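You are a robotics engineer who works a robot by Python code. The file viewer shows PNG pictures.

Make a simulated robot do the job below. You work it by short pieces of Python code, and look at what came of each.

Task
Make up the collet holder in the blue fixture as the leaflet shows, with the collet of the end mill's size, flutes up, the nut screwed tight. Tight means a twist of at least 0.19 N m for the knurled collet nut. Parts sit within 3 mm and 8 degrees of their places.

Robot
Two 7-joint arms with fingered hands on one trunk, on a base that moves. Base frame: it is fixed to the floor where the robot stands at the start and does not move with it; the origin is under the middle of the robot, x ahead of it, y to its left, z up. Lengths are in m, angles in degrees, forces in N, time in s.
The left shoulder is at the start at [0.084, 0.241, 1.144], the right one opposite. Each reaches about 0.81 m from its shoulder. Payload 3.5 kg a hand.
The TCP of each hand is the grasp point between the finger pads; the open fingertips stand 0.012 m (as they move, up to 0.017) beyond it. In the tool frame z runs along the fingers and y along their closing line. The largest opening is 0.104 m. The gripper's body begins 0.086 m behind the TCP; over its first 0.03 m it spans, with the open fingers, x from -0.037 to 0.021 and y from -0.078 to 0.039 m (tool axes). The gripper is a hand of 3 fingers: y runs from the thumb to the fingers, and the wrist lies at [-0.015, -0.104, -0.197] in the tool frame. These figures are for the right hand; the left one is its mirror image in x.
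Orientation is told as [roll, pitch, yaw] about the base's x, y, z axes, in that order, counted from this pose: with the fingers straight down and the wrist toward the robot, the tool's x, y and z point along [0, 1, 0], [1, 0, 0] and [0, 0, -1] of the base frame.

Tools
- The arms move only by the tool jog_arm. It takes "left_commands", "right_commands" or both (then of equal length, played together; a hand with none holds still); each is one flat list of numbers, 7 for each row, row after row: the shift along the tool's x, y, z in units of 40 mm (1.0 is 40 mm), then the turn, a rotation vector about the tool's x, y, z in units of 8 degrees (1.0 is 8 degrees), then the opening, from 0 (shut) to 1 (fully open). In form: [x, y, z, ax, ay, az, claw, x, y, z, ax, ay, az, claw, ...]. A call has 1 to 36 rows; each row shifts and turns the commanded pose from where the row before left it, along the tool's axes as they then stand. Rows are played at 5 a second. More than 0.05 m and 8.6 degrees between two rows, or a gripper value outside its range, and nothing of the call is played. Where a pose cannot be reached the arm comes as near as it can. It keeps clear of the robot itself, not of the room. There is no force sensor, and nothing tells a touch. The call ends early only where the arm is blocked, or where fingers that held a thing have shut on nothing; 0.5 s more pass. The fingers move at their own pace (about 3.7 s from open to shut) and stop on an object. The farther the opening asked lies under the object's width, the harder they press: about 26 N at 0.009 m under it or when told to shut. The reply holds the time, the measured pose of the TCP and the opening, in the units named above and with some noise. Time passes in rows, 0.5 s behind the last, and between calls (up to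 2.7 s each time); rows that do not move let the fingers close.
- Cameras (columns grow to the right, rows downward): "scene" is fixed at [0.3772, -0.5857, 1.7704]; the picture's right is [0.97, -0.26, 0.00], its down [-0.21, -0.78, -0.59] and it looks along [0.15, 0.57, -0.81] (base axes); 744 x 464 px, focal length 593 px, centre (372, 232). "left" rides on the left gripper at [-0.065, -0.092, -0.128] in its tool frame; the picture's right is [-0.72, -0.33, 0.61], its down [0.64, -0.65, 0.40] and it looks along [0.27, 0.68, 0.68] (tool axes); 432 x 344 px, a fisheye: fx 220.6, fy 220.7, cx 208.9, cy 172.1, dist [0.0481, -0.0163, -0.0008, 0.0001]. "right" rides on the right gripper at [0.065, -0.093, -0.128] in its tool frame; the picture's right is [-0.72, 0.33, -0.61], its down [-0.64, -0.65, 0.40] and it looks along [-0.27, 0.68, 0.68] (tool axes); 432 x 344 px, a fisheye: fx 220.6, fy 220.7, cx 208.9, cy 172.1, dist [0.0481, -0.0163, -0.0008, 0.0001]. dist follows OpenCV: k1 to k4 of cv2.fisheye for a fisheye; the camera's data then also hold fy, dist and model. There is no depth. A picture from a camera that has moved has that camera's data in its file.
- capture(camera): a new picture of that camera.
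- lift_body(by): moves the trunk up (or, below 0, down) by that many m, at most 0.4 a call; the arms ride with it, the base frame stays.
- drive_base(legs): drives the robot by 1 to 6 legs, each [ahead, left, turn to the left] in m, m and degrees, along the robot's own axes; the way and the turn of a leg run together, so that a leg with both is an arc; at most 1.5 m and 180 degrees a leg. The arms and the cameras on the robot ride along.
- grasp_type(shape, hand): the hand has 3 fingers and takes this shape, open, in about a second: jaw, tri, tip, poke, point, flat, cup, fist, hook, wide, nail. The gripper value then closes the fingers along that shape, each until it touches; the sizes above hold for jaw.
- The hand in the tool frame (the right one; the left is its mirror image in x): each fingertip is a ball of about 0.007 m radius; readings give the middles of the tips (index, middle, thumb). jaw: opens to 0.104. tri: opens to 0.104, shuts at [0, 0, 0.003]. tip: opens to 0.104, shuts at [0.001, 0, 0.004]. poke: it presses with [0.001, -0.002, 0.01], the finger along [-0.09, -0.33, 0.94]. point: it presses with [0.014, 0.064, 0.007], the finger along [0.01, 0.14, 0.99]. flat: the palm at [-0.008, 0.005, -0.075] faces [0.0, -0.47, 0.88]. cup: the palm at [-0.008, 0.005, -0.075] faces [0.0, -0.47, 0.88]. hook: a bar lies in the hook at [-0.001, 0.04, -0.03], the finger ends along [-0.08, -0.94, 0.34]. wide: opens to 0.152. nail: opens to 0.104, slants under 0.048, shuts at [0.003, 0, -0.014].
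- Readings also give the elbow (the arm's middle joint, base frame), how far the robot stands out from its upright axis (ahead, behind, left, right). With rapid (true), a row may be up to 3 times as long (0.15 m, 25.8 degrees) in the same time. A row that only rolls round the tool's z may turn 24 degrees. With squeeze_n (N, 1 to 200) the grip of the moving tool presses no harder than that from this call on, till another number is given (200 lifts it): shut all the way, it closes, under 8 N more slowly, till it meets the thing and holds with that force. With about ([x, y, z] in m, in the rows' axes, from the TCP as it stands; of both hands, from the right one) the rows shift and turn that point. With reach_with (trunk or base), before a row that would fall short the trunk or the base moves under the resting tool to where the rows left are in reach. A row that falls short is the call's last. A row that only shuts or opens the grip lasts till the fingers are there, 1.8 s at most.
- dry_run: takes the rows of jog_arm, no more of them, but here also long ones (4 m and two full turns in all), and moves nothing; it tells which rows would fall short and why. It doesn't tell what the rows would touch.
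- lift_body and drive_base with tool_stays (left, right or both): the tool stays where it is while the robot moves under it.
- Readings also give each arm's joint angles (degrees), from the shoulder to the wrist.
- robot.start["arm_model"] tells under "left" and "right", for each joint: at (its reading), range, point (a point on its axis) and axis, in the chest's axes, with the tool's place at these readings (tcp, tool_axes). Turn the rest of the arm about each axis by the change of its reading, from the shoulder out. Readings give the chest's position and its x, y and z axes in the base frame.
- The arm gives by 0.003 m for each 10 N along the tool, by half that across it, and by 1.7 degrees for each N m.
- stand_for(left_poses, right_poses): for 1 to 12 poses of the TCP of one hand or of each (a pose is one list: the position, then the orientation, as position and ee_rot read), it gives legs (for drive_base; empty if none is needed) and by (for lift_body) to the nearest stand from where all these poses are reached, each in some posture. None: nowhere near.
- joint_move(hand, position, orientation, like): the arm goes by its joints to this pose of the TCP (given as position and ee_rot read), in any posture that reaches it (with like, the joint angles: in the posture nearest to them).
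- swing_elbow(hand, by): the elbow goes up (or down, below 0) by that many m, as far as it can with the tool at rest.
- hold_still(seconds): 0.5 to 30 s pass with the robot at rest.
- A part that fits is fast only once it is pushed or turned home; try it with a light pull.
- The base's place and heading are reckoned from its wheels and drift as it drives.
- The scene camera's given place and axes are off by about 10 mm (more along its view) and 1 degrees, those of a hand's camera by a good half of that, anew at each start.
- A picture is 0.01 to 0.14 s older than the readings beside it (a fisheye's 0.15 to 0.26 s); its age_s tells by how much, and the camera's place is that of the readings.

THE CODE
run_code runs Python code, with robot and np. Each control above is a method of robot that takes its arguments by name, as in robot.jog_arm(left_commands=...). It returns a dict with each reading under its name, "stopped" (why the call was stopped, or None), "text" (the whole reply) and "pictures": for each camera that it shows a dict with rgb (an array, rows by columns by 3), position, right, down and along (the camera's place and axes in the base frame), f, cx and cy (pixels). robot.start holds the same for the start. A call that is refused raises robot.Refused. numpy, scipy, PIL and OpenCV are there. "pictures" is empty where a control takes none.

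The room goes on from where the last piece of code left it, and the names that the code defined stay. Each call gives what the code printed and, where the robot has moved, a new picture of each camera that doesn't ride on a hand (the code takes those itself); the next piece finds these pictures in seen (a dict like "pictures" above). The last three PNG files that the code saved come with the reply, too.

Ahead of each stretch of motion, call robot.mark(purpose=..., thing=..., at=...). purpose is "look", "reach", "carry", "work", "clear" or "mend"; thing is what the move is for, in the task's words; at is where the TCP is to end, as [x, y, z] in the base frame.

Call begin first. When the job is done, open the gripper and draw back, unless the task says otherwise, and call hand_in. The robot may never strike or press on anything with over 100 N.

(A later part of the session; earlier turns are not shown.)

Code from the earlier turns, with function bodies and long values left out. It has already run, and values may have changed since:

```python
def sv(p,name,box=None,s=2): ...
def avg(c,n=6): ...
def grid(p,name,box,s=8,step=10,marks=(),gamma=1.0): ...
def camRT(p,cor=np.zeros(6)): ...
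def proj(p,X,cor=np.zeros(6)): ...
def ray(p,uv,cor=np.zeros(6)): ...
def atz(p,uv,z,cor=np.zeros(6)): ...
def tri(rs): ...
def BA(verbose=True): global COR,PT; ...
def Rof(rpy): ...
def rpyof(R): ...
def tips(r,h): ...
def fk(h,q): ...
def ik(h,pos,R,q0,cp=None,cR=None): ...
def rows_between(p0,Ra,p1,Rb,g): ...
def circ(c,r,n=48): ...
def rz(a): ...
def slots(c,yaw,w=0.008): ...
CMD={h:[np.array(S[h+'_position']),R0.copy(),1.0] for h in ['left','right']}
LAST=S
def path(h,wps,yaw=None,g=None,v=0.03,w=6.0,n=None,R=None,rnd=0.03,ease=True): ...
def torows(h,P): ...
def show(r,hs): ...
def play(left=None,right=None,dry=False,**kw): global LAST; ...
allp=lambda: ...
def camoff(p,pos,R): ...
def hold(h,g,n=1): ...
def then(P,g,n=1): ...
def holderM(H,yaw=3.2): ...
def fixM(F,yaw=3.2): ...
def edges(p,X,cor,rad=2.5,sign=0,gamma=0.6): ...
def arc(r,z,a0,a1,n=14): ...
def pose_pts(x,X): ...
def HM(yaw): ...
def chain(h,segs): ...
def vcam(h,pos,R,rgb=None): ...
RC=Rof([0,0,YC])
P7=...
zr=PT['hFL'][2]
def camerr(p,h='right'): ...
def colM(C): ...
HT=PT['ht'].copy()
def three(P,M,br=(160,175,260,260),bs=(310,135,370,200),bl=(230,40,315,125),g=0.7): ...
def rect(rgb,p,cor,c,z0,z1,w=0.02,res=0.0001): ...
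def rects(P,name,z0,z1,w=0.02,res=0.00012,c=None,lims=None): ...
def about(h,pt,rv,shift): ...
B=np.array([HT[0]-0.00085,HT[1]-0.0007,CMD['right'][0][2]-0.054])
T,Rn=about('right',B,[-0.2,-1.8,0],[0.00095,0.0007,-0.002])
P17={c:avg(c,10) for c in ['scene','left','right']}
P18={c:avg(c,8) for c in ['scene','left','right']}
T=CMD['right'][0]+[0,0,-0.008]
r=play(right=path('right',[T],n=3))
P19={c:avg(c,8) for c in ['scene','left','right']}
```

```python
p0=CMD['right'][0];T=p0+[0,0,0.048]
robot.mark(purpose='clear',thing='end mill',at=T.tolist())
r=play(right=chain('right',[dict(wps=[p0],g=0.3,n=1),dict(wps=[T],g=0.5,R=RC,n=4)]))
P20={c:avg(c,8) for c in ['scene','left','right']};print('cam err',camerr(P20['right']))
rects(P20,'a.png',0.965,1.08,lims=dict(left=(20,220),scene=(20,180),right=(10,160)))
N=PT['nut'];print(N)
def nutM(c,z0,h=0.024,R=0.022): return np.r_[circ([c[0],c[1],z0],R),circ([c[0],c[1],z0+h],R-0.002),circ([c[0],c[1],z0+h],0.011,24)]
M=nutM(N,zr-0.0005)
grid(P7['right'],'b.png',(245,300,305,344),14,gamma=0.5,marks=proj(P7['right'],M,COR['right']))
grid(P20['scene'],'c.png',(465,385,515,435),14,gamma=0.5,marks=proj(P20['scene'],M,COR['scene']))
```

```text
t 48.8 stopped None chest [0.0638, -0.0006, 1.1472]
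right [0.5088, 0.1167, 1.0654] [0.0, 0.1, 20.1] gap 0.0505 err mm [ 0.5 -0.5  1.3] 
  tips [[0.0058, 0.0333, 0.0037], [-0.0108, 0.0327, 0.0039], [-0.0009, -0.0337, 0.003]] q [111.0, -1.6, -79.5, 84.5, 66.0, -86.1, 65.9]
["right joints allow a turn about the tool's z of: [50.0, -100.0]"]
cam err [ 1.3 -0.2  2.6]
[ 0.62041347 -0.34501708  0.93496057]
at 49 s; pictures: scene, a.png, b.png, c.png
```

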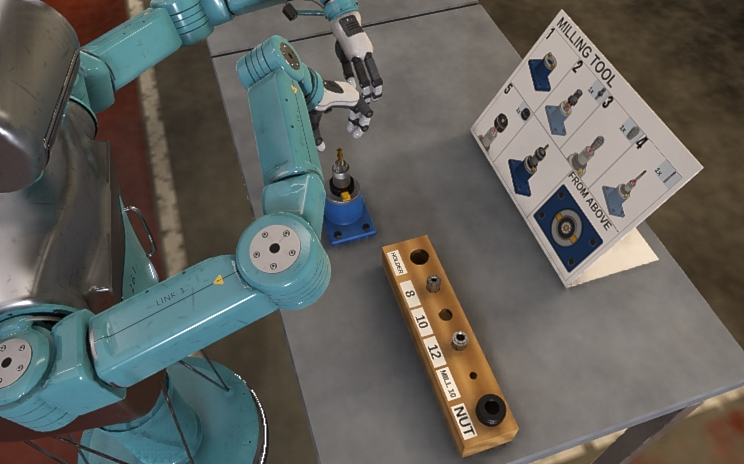

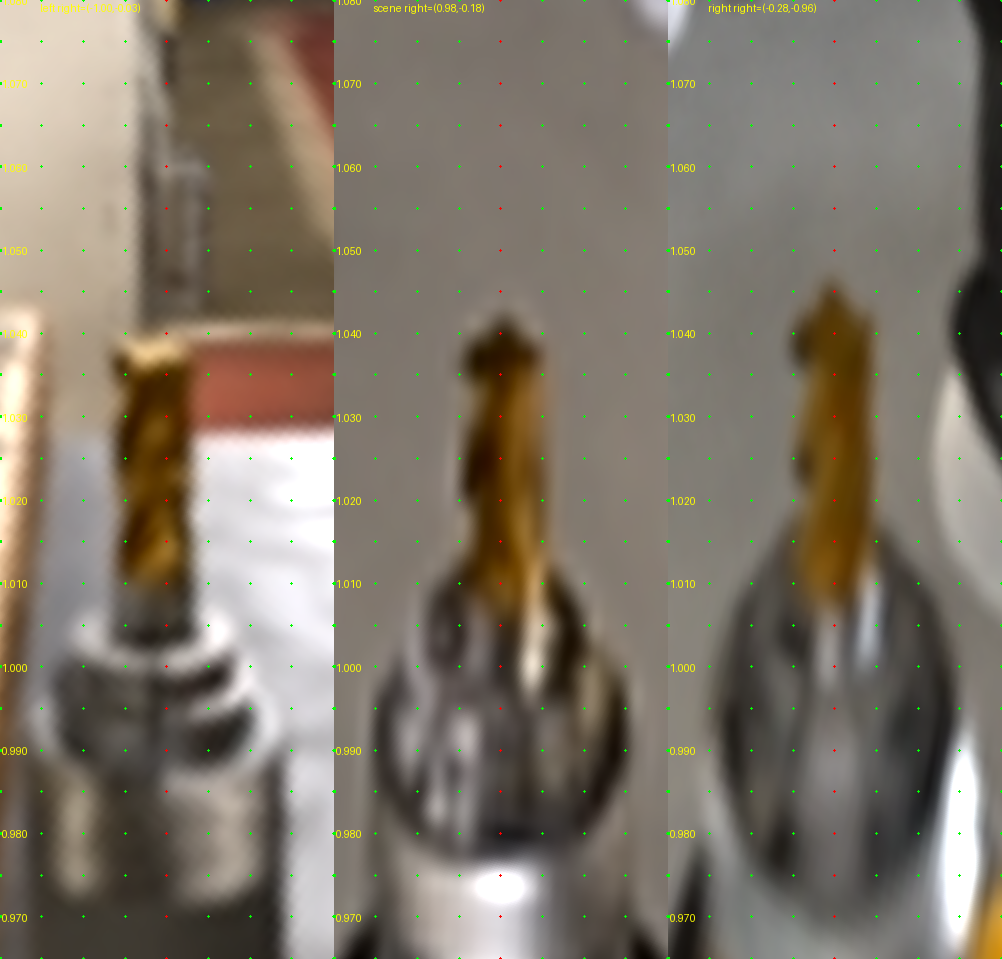

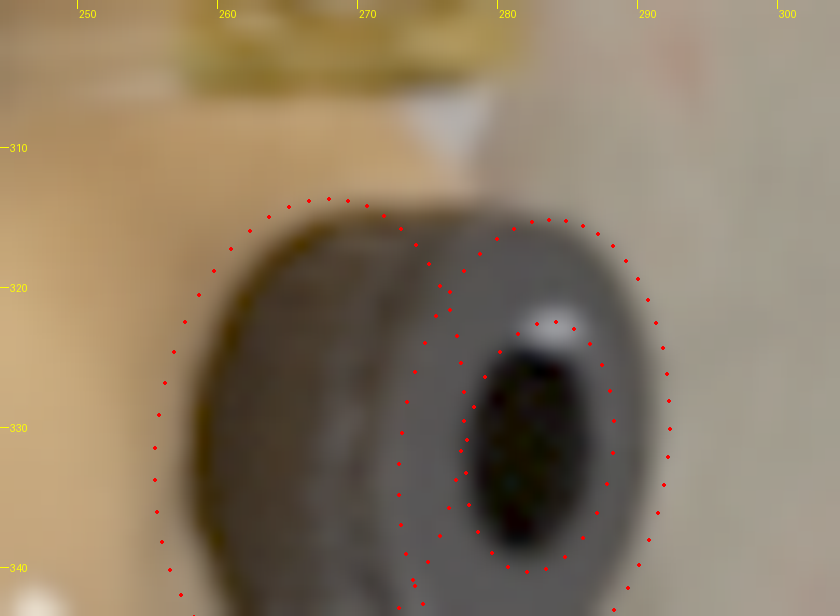

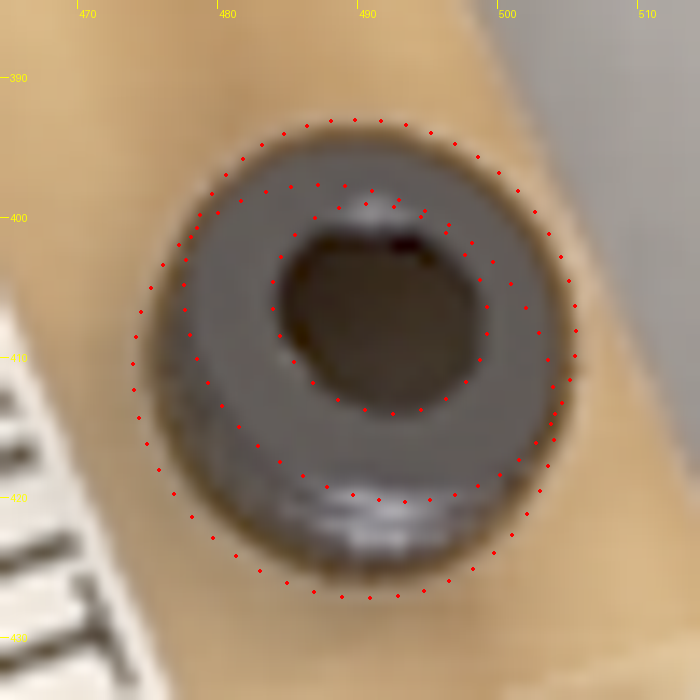

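```python
YN=50.;RN=Rof([0,0,YN]);N=np.array([0.6204,-0.3449,0.935])
T=np.array([N[0]-0.0005,N[1],0.9287])-RN@np.array([-0.0015,-0.0005,0]);p0=CMD['right'][0]
P=chain('right',[dict(wps=[p0+[0.02,-0.08,0.008],T+[0,0,0.085],T+[0,0,0.028]],v=0.036,g=0.62,R=RN),dict(wps=[T],n=3,ease=False,g=0.56)])
t=play(right=P,dry=True)
if 'every row is in reach' in t:
    robot.mark(purpose='reach',thing='collet nut',at=T.tolist())
    r=play(right=P);r21=r
    P21={c:avg(c) for c in ['scene','left','right']};print('cam err',camerr(P21['right']))
    def nutM(c): return np.r_[circ(c-[0,0,0.021],0.021),circ(c-[0,0,0.002],0.021),circ(c,0.0105,24)]
    grid(P21['right'],'a.png',(170,160,270,255),9,gamma=0.55,marks=proj(P21['right'],nutM(N),COR['right']))
```

```text
23 rows: every row is in reach
right fingertips at the last pose, as now bent (base frame): [[0.636, -0.314, 0.925], [0.649, -0.325, 0.925], [0.599, -0.369, 0.926]]
t 53.7 stopped None chest [0.0645, -0.0, 1.1488]
right [0.6194, -0.3437, 0.9295] [-0.1, 0.0, 50.0] gap 0.0577 err mm [ 0.3 -0.1  0.8] 
  tips [[0.0062, 0.0358, 0.004], [-0.0108, 0.0359, 0.0039], [0.0003, -0.0369, 0.0031]] q [84.9, 52.1, -66.4, 66.5, 100.5, -67.7, -41.7]
["right joints allow a turn about the tool's z of: [170.0, -30.0]"]
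cam err [ 0.5 -1.   0.5]
at 54 s; pictures: scene, a.png
```

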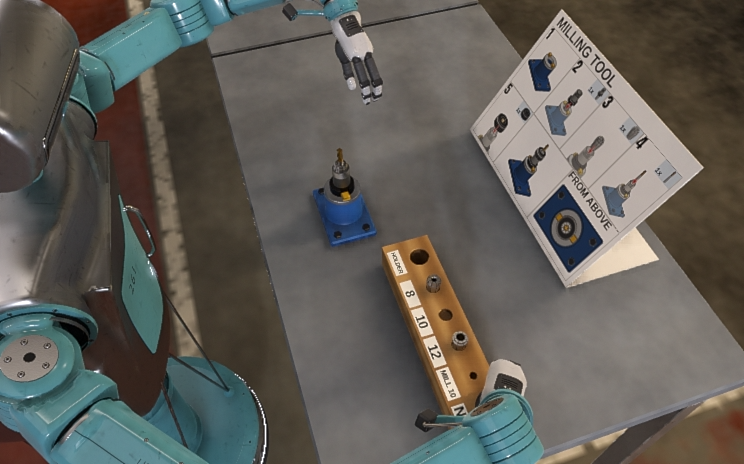

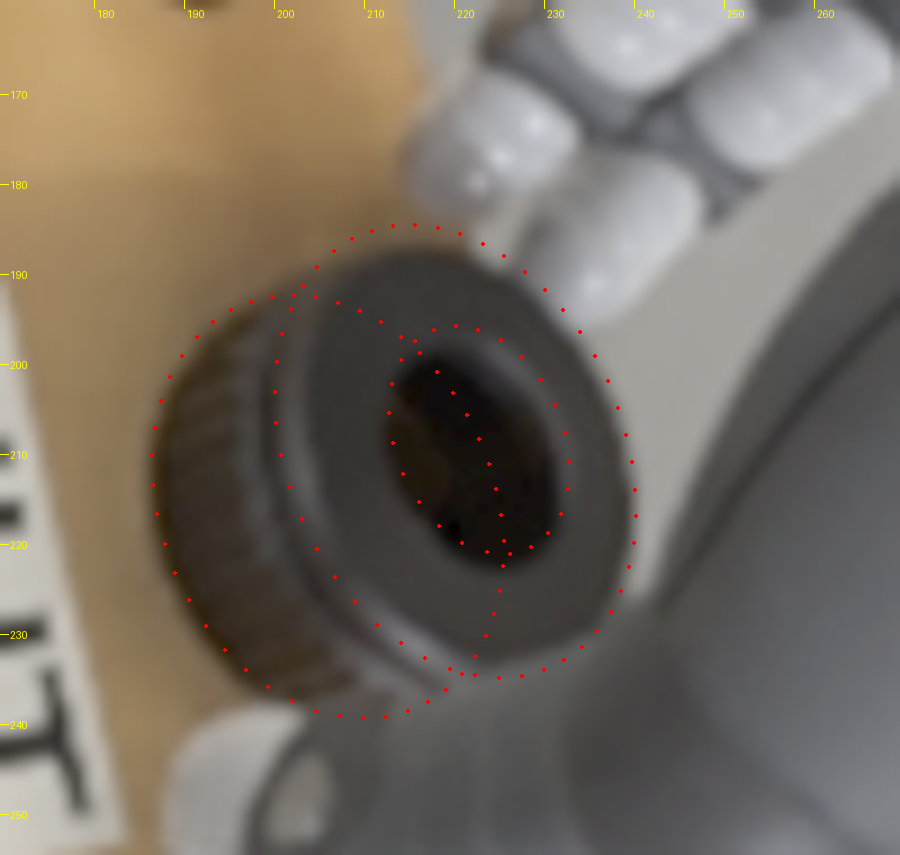

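```python
T=CMD['right'][0]+[0,0,-0.0018]
r=play(right=then(path('right',[T],n=1,g=0.5),0,2),squeeze_n=18);T22=T.copy()
P22={c:avg(c) for c in ['right']};print('cam err',camerr(P22['right']))
grid(P22['right'],'a.png',(170,160,270,255),9,gamma=0.55,marks=proj(P22['right'],nutM(N),COR['right']))
if r['right_finger_gap']>0.028:
    robot.mark(purpose='carry',thing='collet nut',at=[0.510,0.114,1.0])
    r=play(right=path('right',[T+[0,0,0.04]],n=3))
    P23={c:avg(c) for c in ['right']};print('cam err',camerr(P23['right']))
    grid(P23['right'],'b.png',(170,160,270,255),9,gamma=0.55,marks=proj(P22['right'],nutM(N),COR['right']))
    AX=np.array([0.5107,0.1138,0]);p0=CMD['right'][0]
    for Y0 in (115,105):
        T=AX+[0,0,1.027]-Rof([0,0,Y0])@np.array([-0.0015,-0.0005,0])
        P=chain('right',[dict(wps=[p0+[-0.01,0.06,0.07],(0.54,0.0,1.08),T+[0,0,0.05],T+[0,0,0.03]],v=0.033,yaw=Y0),dict(wps=[T],n=3,ease=False),dict(wps=[T-[0,0,0.028]],n=1)])
        P+=[(P[-1][0],Rof([0,0,y]),0) for y in np.arange(Y0-15,-50,-15)]
        play(right=P,dry=True);print(np.arange(Y0-15,-50,-15))
```

```text
t 55.7 stopped None chest [0.0645, -0.0, 1.1487]
right [0.6194, -0.3429, 0.9262] [-0.1, 0.0, 50.0] gap 0.0364 err mm [ 0.3  0.7 -0.7] 
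  tips [[0.0068, 0.0234, 0.0042], [-0.0103, 0.0233, 0.0037], [-0.0003, -0.0273, 0.0028]] q [84.6, 52.0, -66.4, 66.4, 100.6, -67.5, -41.8]
["right joints allow a turn about the tool's z of: [170.0, -30.0]"]
cam err [1.2 0.1 0.5]
t 56.8 stopped None chest [0.0646, -0.0001, 1.1487]
right [0.6192, -0.3444, 0.967] [-0.1, 0.0, 50.0] gap 0.0336 err mm [ 0.1 -0.8  0.1] 
  tips [[0.0064, 0.0221, 0.004], [-0.0119, 0.0224, 0.0041], [-0.0005, -0.0263, 0.0032]] q [88.8, 51.7, -65.1, 66.1, 100.0, -72.3, -39.8]
["right joints allow a turn about the tool's z of: [170.0, -30.0]"]
cam err [ 1.8 -0.4  0. ]
35 rows: every row is in reach
right fingertips at the last pose, as now bent (base frame): [[0.53, 0.106, 0.995], [0.521, 0.091, 0.995], [0.487, 0.13, 0.996]]
[100  85  70  55  40  25  10  -5 -20 -35]
35 rows: every row is in reach
right fingertips at the last pose, as now bent (base frame): [[0.529, 0.103, 0.995], [0.517, 0.09, 0.995], [0.49, 0.133, 0.996]]
[ 90  75  60  45  30  15   0 -15 -30 -45]
at 57 s; pictures: scene, a.png, b.png
```

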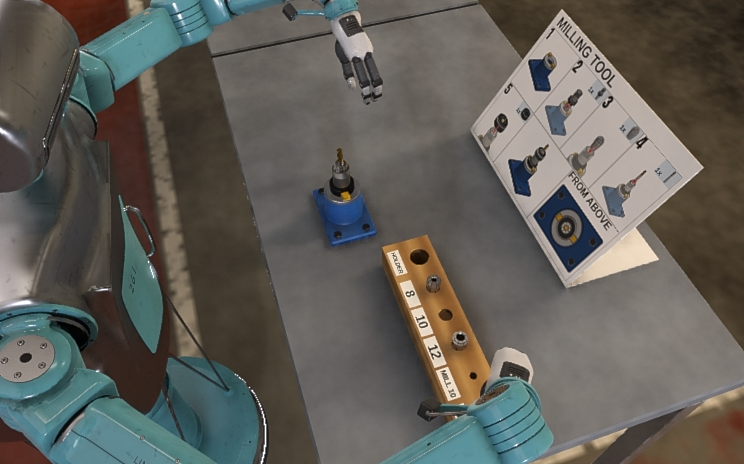

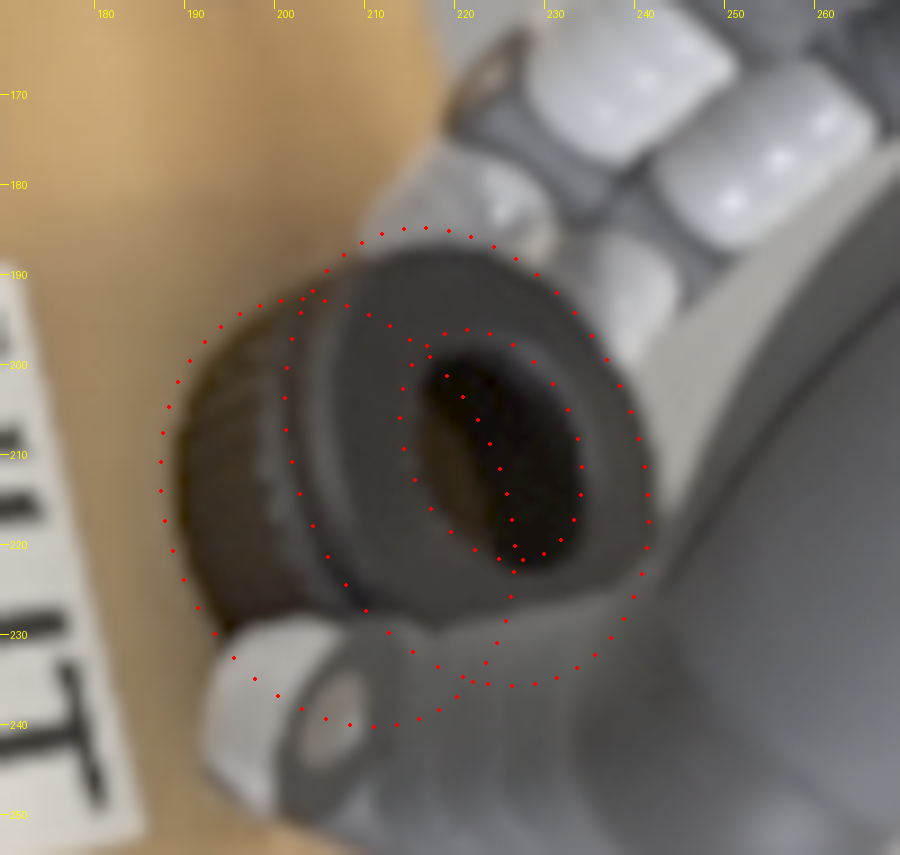

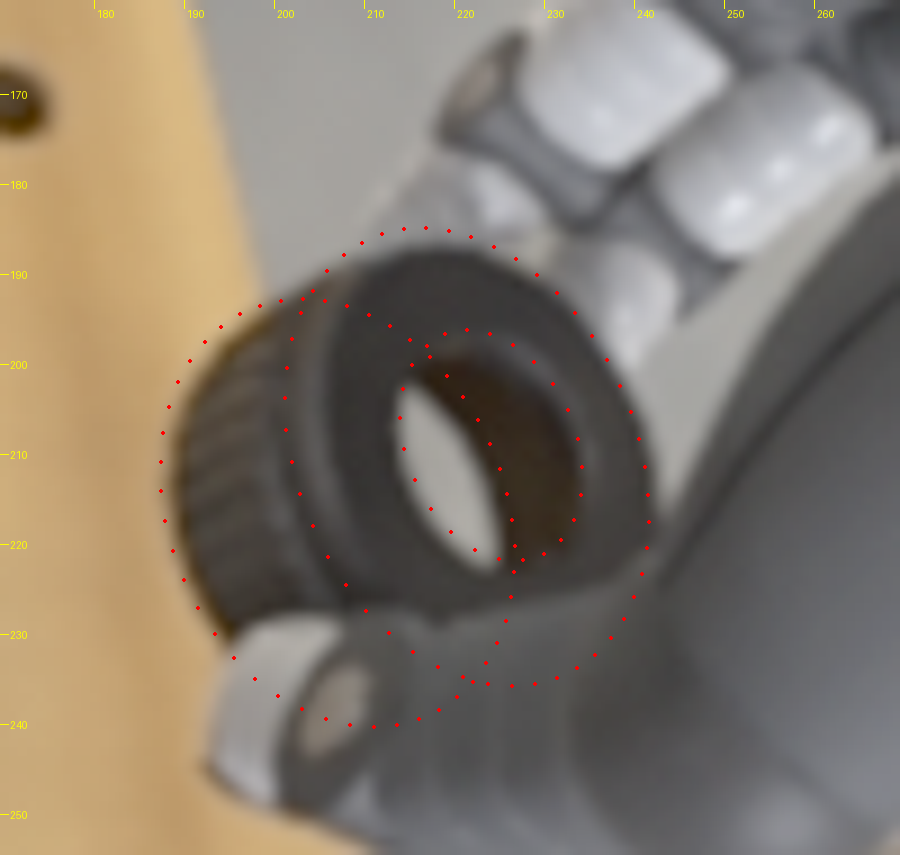

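```python
Y0=112.;NO=np.array([-0.0015,-0.0005,0])
T=AX+[0,0,1.024]-Rof([0,0,Y0])@NO
P=chain('right',[dict(wps=[p0+[-0.01,0.06,0.07],(0.54,0.0,1.088),T+[0,0,0.062],T+[0,0,0.038]],v=0.033,yaw=Y0),dict(wps=[T],n=5,ease=False)])
t=play(right=P,dry=True)
if 'every row is in reach' in t:
    r=play(right=P);r24=r
    P24={c:avg(c,8) for c in ['scene','left','right']};print('cam err',camerr(P24['right']))
    rects(P24,'d.png',0.955,1.07,w=0.03,res=0.00015,lims=dict(left=(10,200),scene=(10,160),right=(10,140)))
    M=np.r_[nutM(AX+[0,0,1.032]),circ(HT,0.015,32)]
    grid(P24['right'],'a.png',(150,170,260,265),8,gamma=0.55,marks=proj(P24['right'],M,COR['right']))
    grid(P24['left'],'c.png',(220,25,305,110),10,gamma=0.55,marks=proj(P7['left'],M,COR['left']))
```

```text
26 rows: every row is in reach
right fingertips at the last pose, as now bent (base frame): [[0.495, 0.132, 1.02], [0.511, 0.14, 1.02], [0.519, 0.089, 1.021]]
t 62.6 stopped None chest [0.0651, -0.0, 1.1473]
right [0.5085, 0.1134, 1.0241] [0.0, 0.2, 112.2] gap 0.0334 err mm [-0.6 -0.3  0.1] 
  tips [[0.0064, 0.0221, 0.004], [-0.0103, 0.0237, 0.004], [-0.0013, -0.0283, 0.0031]] q [106.8, -4.8, -84.2, 49.9, 122.6, -77.9, -58.1]
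["right joints allow a turn about the tool's z of: [150.0, -10.0]"]
cam err [-0.1 -0.4 -0.6]
at 63 s; pictures: scene, d.png, a.png, c.png
```

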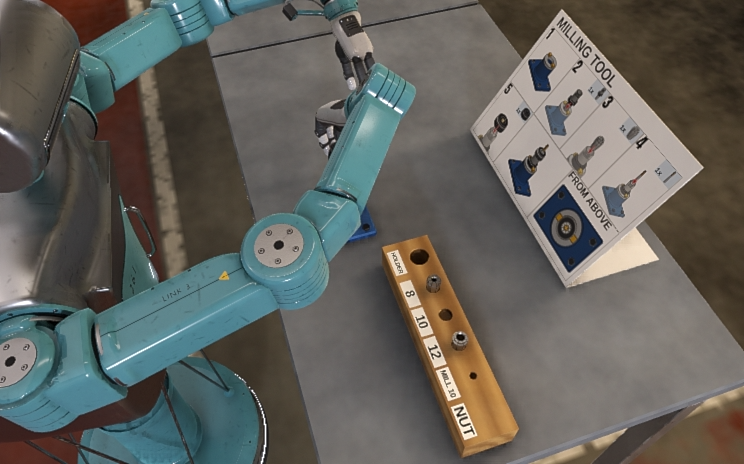

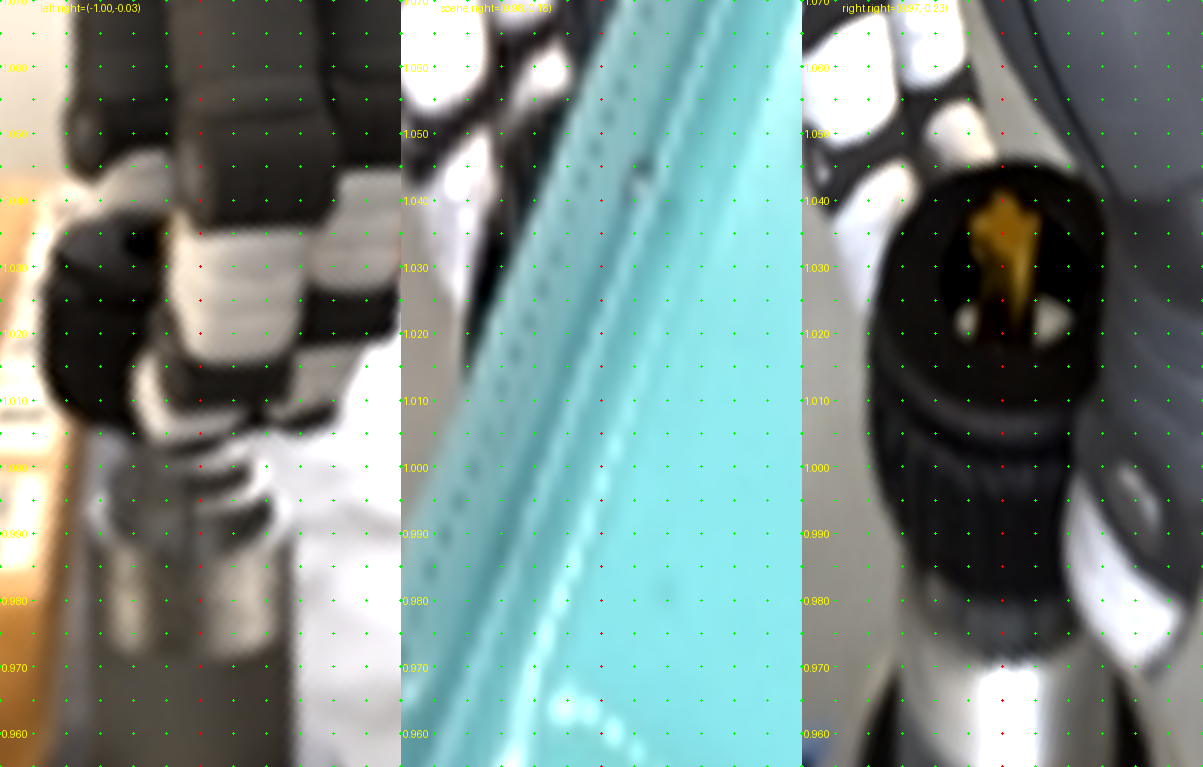

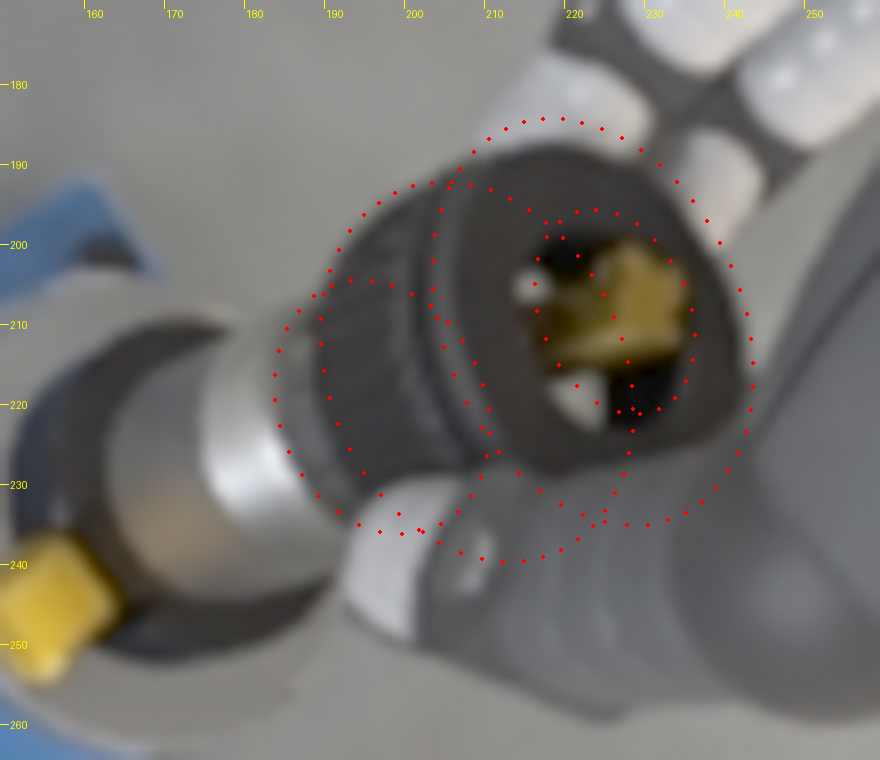

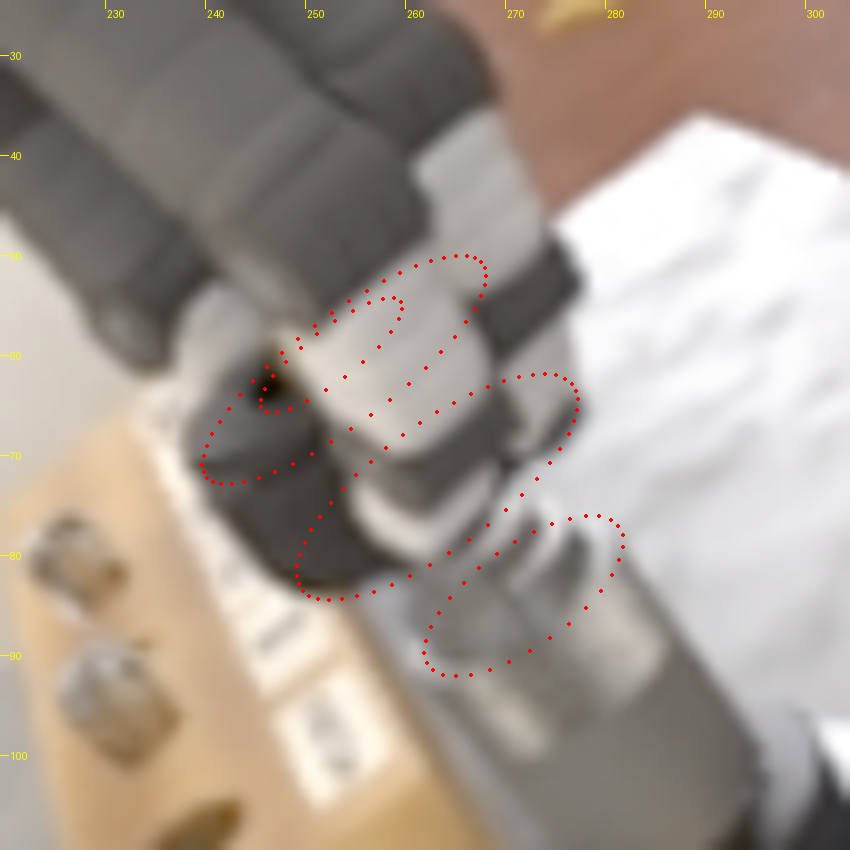

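```python
NO=np.array([-0.0022,-0.0014,0])
def npose(y,z,g): R=Rof([0,0,y]);return (AX+[0,0,z]-R@NO,R,g)
r=play(right=[npose(Y0,z,0) for z in (1.018,1.012,1.008,1.005,1.002)]);r25=r
def look(save=True):
    P={c:avg(c,6) for c in ['scene','left','right']};print('cam err',camerr(P['right']))
    if save:
        rects(P,'d.png',0.945,1.05,w=0.03,res=0.00015,lims=dict(left=(0,180),scene=(0,150),right=(0,130)))
        grid(P['right'],'a.png',(150,170,260,265),7,gamma=0.55)
    return P
P25=look()
```

```text
t 63.8 stopped None chest [0.0651, -0.0001, 1.1473]
right [0.5088, 0.1141, 1.0038] [0.0, 0.2, 112.2] gap 0.0334 err mm [ 0.7 -0.2  1.8] 
  tips [[0.0064, 0.0221, 0.004], [-0.0103, 0.0237, 0.004], [-0.0003, -0.0279, 0.0032]] q [104.5, -4.5, -84.6, 51.0, 121.1, -76.2, -58.5]
["right joints allow a turn about the tool's z of: [150.0, -10.0]"]
cam err [1.3 0.2 1.8]
at 64 s; pictures: scene, d.png, a.png
```

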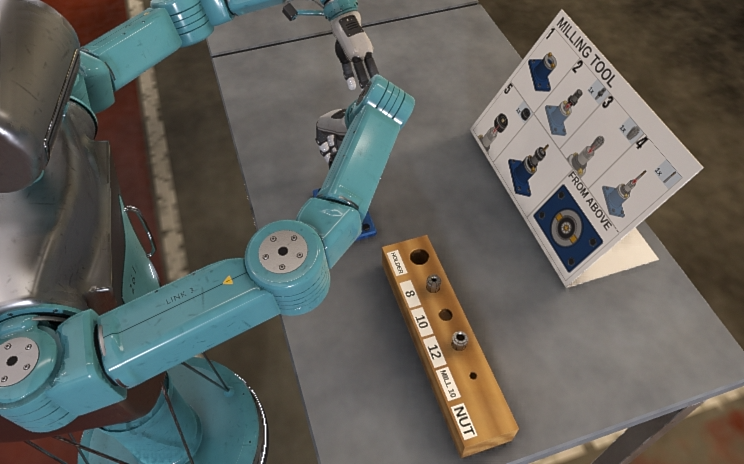

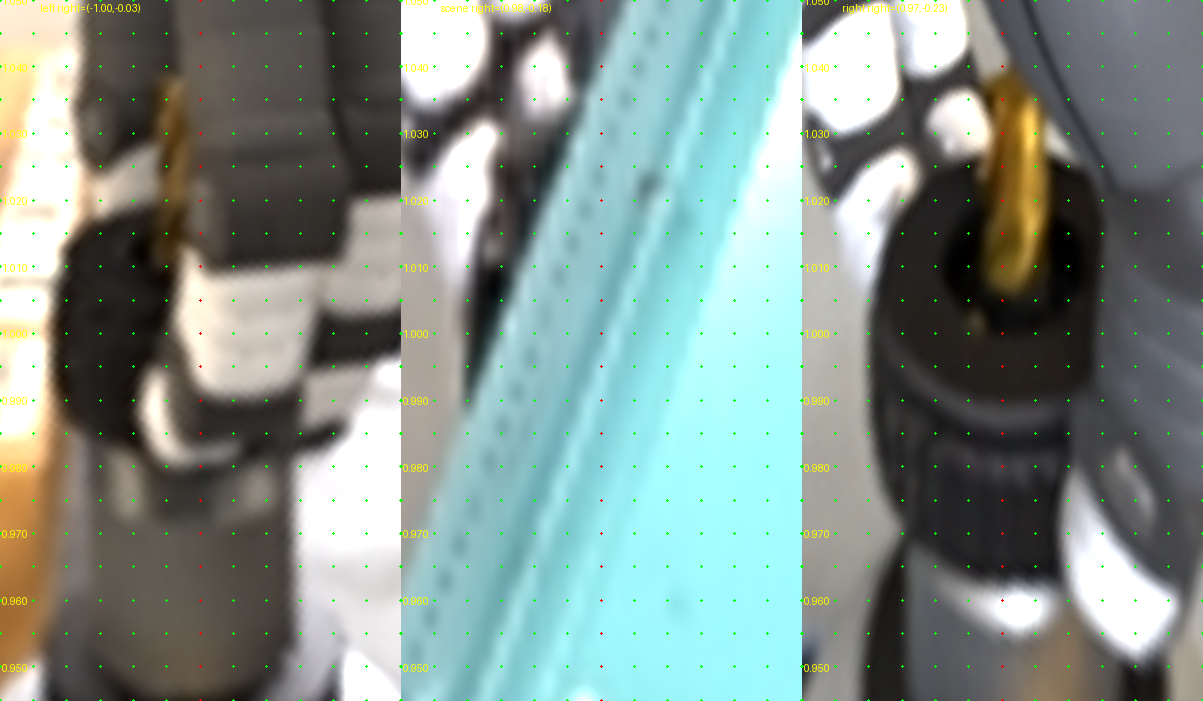

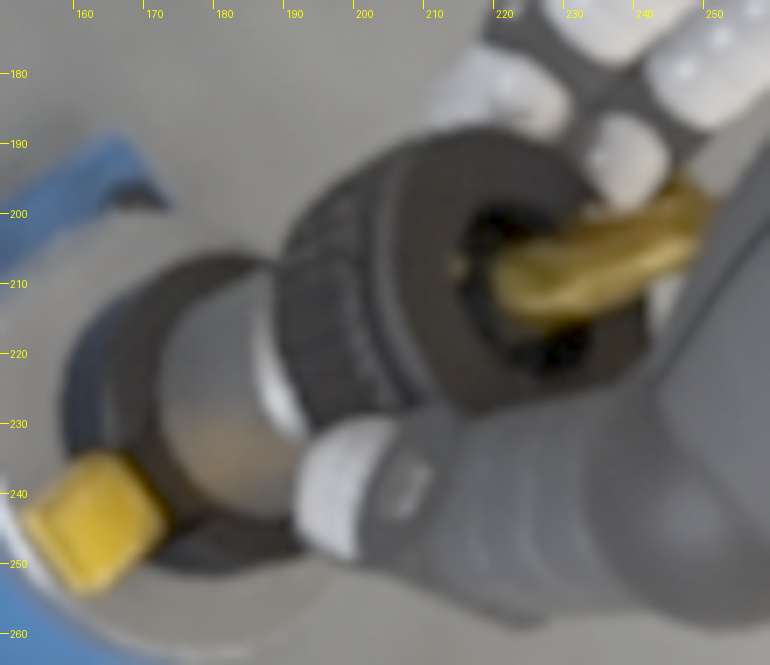

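```python
Y1=-30.
def stroke(y0,y1,z0,z1,g=0,step=8.4):
    n=int(np.ceil(abs(y1-y0)/step));return [npose(y0+(y1-y0)*i/n,z0+(z1-z0)*i/n,g) for i in range(1,n+1)]
P=stroke(Y0,Y1,1.0018,1.0003)
t=play(right=P,dry=True)
if 'every row is in reach' in t:
    robot.mark(purpose='work',thing='collet nut',at=P[-1][0].tolist())
    r=play(right=P);P26=look()
```

```text
17 rows: every row is in reach
right fingertips at the last pose, as now bent (base frame): [[0.534, 0.11, 0.996], [0.527, 0.095, 0.996], [0.488, 0.13, 0.997]]
t 67.7 stopped None chest [0.0651, -0.0003, 1.1473]
right [0.5126, 0.1155, 0.9993] [0.1, 0.1, -30.1] gap 0.033 err mm [-0.4  0.5 -1. ] 
  tips [[0.0064, 0.0221, 0.004], [-0.0103, 0.0237, 0.004], [-0.0008, -0.0263, 0.0027]] q [112.5, -18.2, -93.6, 66.1, 69.3, -102.3, 110.6]
["right joints allow a turn about the tool's z of: [10.0, -150.0]"]
cam err [ 0.1 -0.5 -1.1]
at 68 s; pictures: scene, d.png, a.png
```

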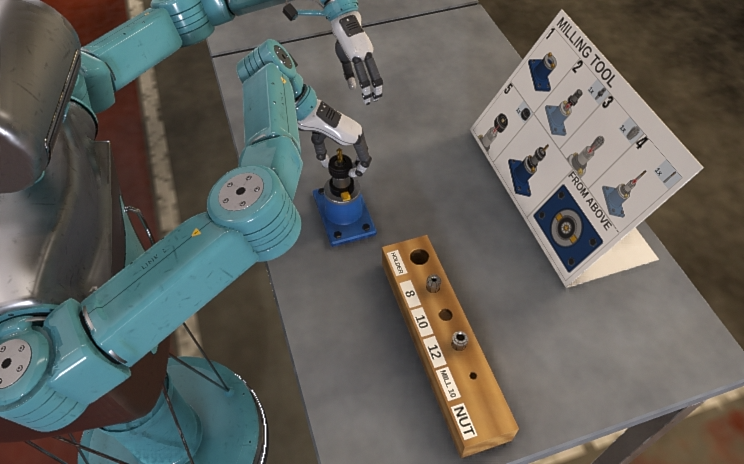

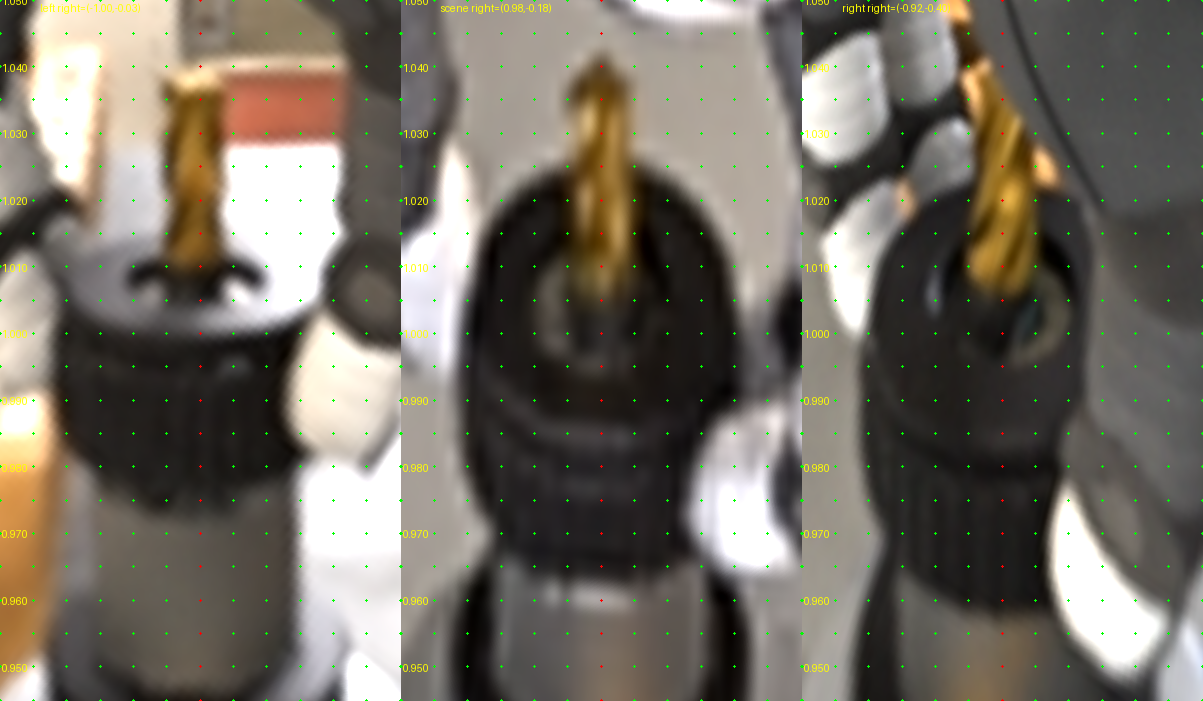

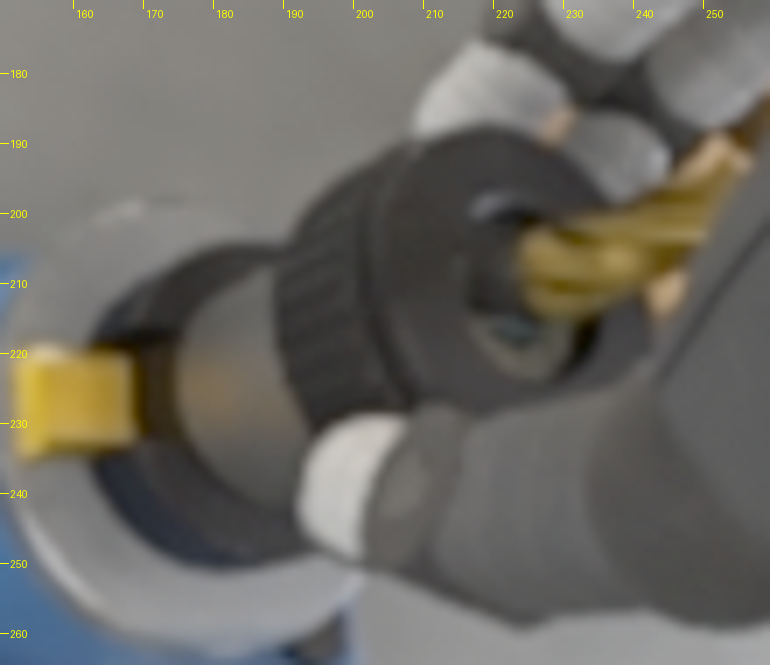

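```python
r=play(right=hold('right',0.56));P27=look()
```

```text
t 69.1 stopped None chest [0.0647, -0.0001, 1.1473]
right [0.5113, 0.1159, 0.9991] [-0.1, 0.1, -29.9] gap 0.057 err mm [-1.7  0.9 -1.2] 
  tips [[0.0053, 0.0355, 0.0045], [-0.012, 0.0362, 0.0041], [0.0, -0.0374, 0.0027]] q [112.5, -18.2, -93.6, 66.3, 69.3, -102.3, 110.5]
["right joints allow a turn about the tool's z of: [10.0, -150.0]"]
cam err [-0.2 -0.5 -1.3]
at 69 s; pictures: scene, d.png, a.png
```

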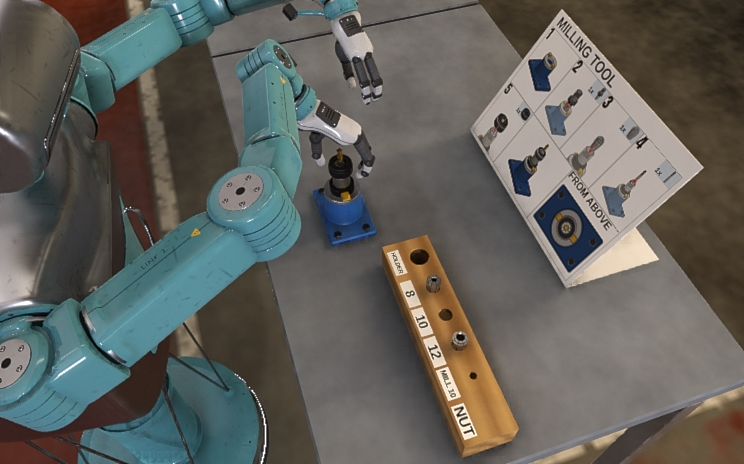

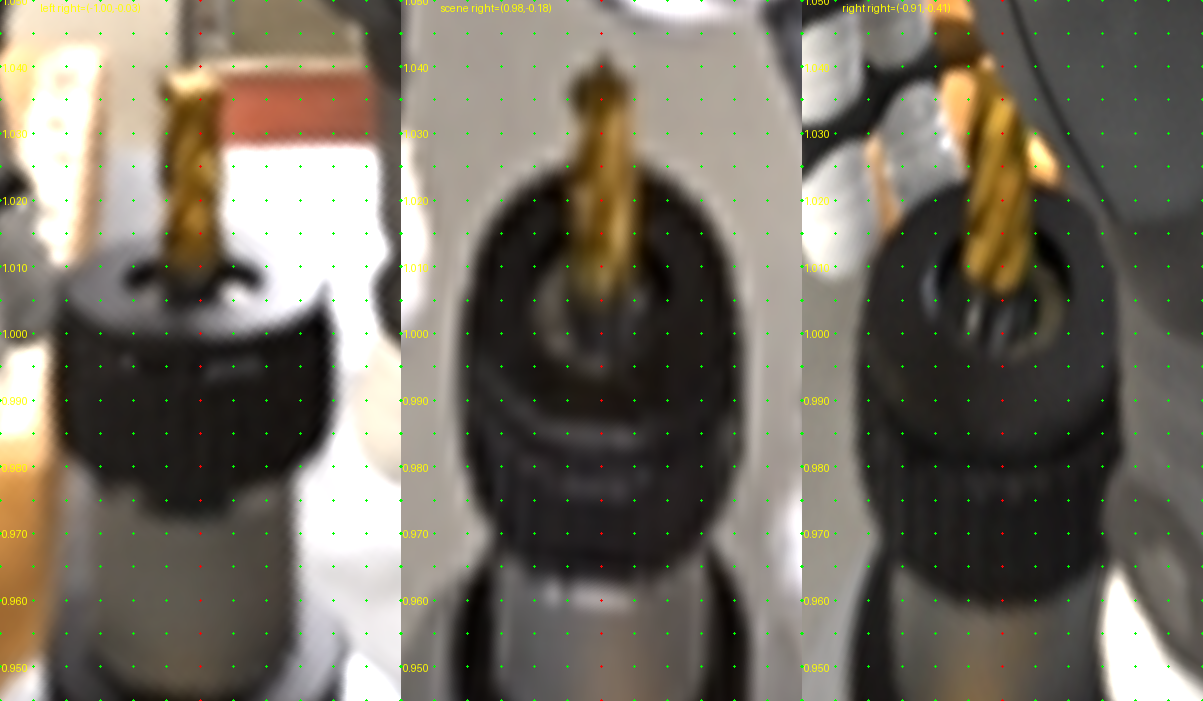

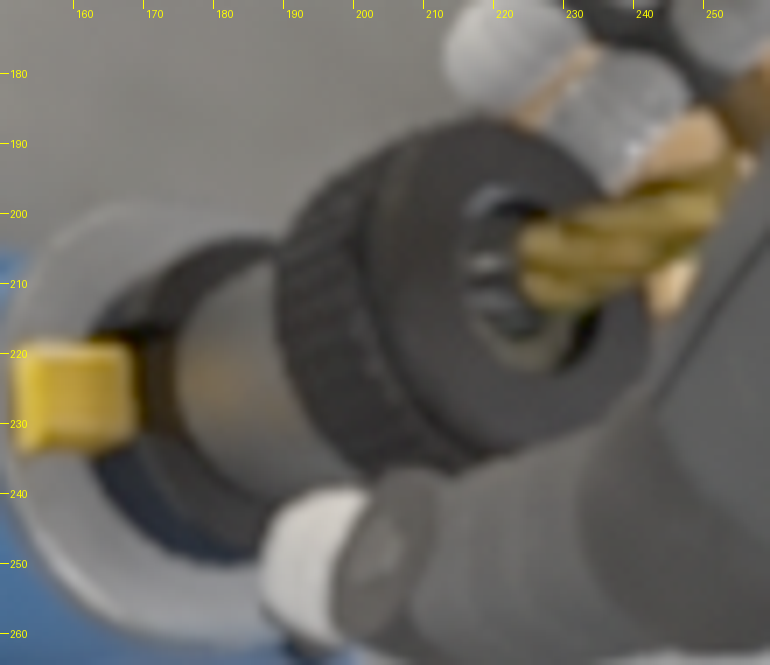

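```python
YAW=Y1
def roll(y1,g,step,dz=0.,pre=(),post=(),**kw):
    global YAW,LAST
    n=int(np.ceil(abs(y1-YAW)/step));rows=[]
    for gg in pre: rows+=[0,0,0,0,0,0,gg]
    rows+=[0,0,float(-dz/n/0.04),0,0,float(-(y1-YAW)/n/8),g]*n
    for gg in post: rows+=[0,0,0,0,0,0,gg]
    r=robot.jog_arm(right_commands=rows,about=NO.tolist(),**kw);LAST=r
    p,R,_=CMD['right'];R1=Rof([0,0,y1]);CMD['right']=[p+R@NO-R1@NO+[0,0,dz],R1,rows[-1]];YAW=y1
    show(r,['right']);return r
robot.mark(purpose='work',thing='collet nut',at=npose(Y1,0.998,0)[0].tolist())
r=roll(112,0.56,18,post=(0,))
P28=look(False);grid(P28['right'],'b.png',(150,170,260,265),7,gamma=0.55)
if r['stopped'] is None and 0.028<r['right_finger_gap']<0.042:
    r=roll(-30,0,8.4,dz=-0.0025);P29=look()
```

```text
t 73.5 stopped None chest [0.0641, -0.0004, 1.1475]
right [0.5072, 0.1157, 1.0006] [0.1, -0.1, 112.3] gap 0.0343 err mm [-0.9  1.4  0.3] 
  tips [[0.0065, 0.0209, 0.0033], [-0.0108, 0.0234, 0.0032], [-0.0002, -0.0278, 0.0033]] q [101.1, -5.0, -78.3, 50.9, 114.2, -79.0, -57.2]
["right joints allow a turn about the tool's z of: [150.0, -10.0]"]
cam err [ 0.1  0.1 -0.4]
t 77.3 stopped None chest [0.0644, 0.0001, 1.149]
right [0.5139, 0.1147, 0.9989] [0.2, -0.1, -30.0] gap 0.033 err mm [ 0.9 -0.3  1.1] 
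  tips [[0.0065, 0.0209, 0.0033], [-0.0108, 0.0234, 0.0032], [-0.0002, -0.0278, 0.0033]] q [111.5, -17.9, -92.9, 66.6, 67.7, -102.8, 110.5]
["right joints allow a turn about the tool's z of: [10.0, -150.0]"]
cam err [ 0.4 -0.8  0.3]
at 77 s; pictures: scene, b.png, d.png, a.png
```

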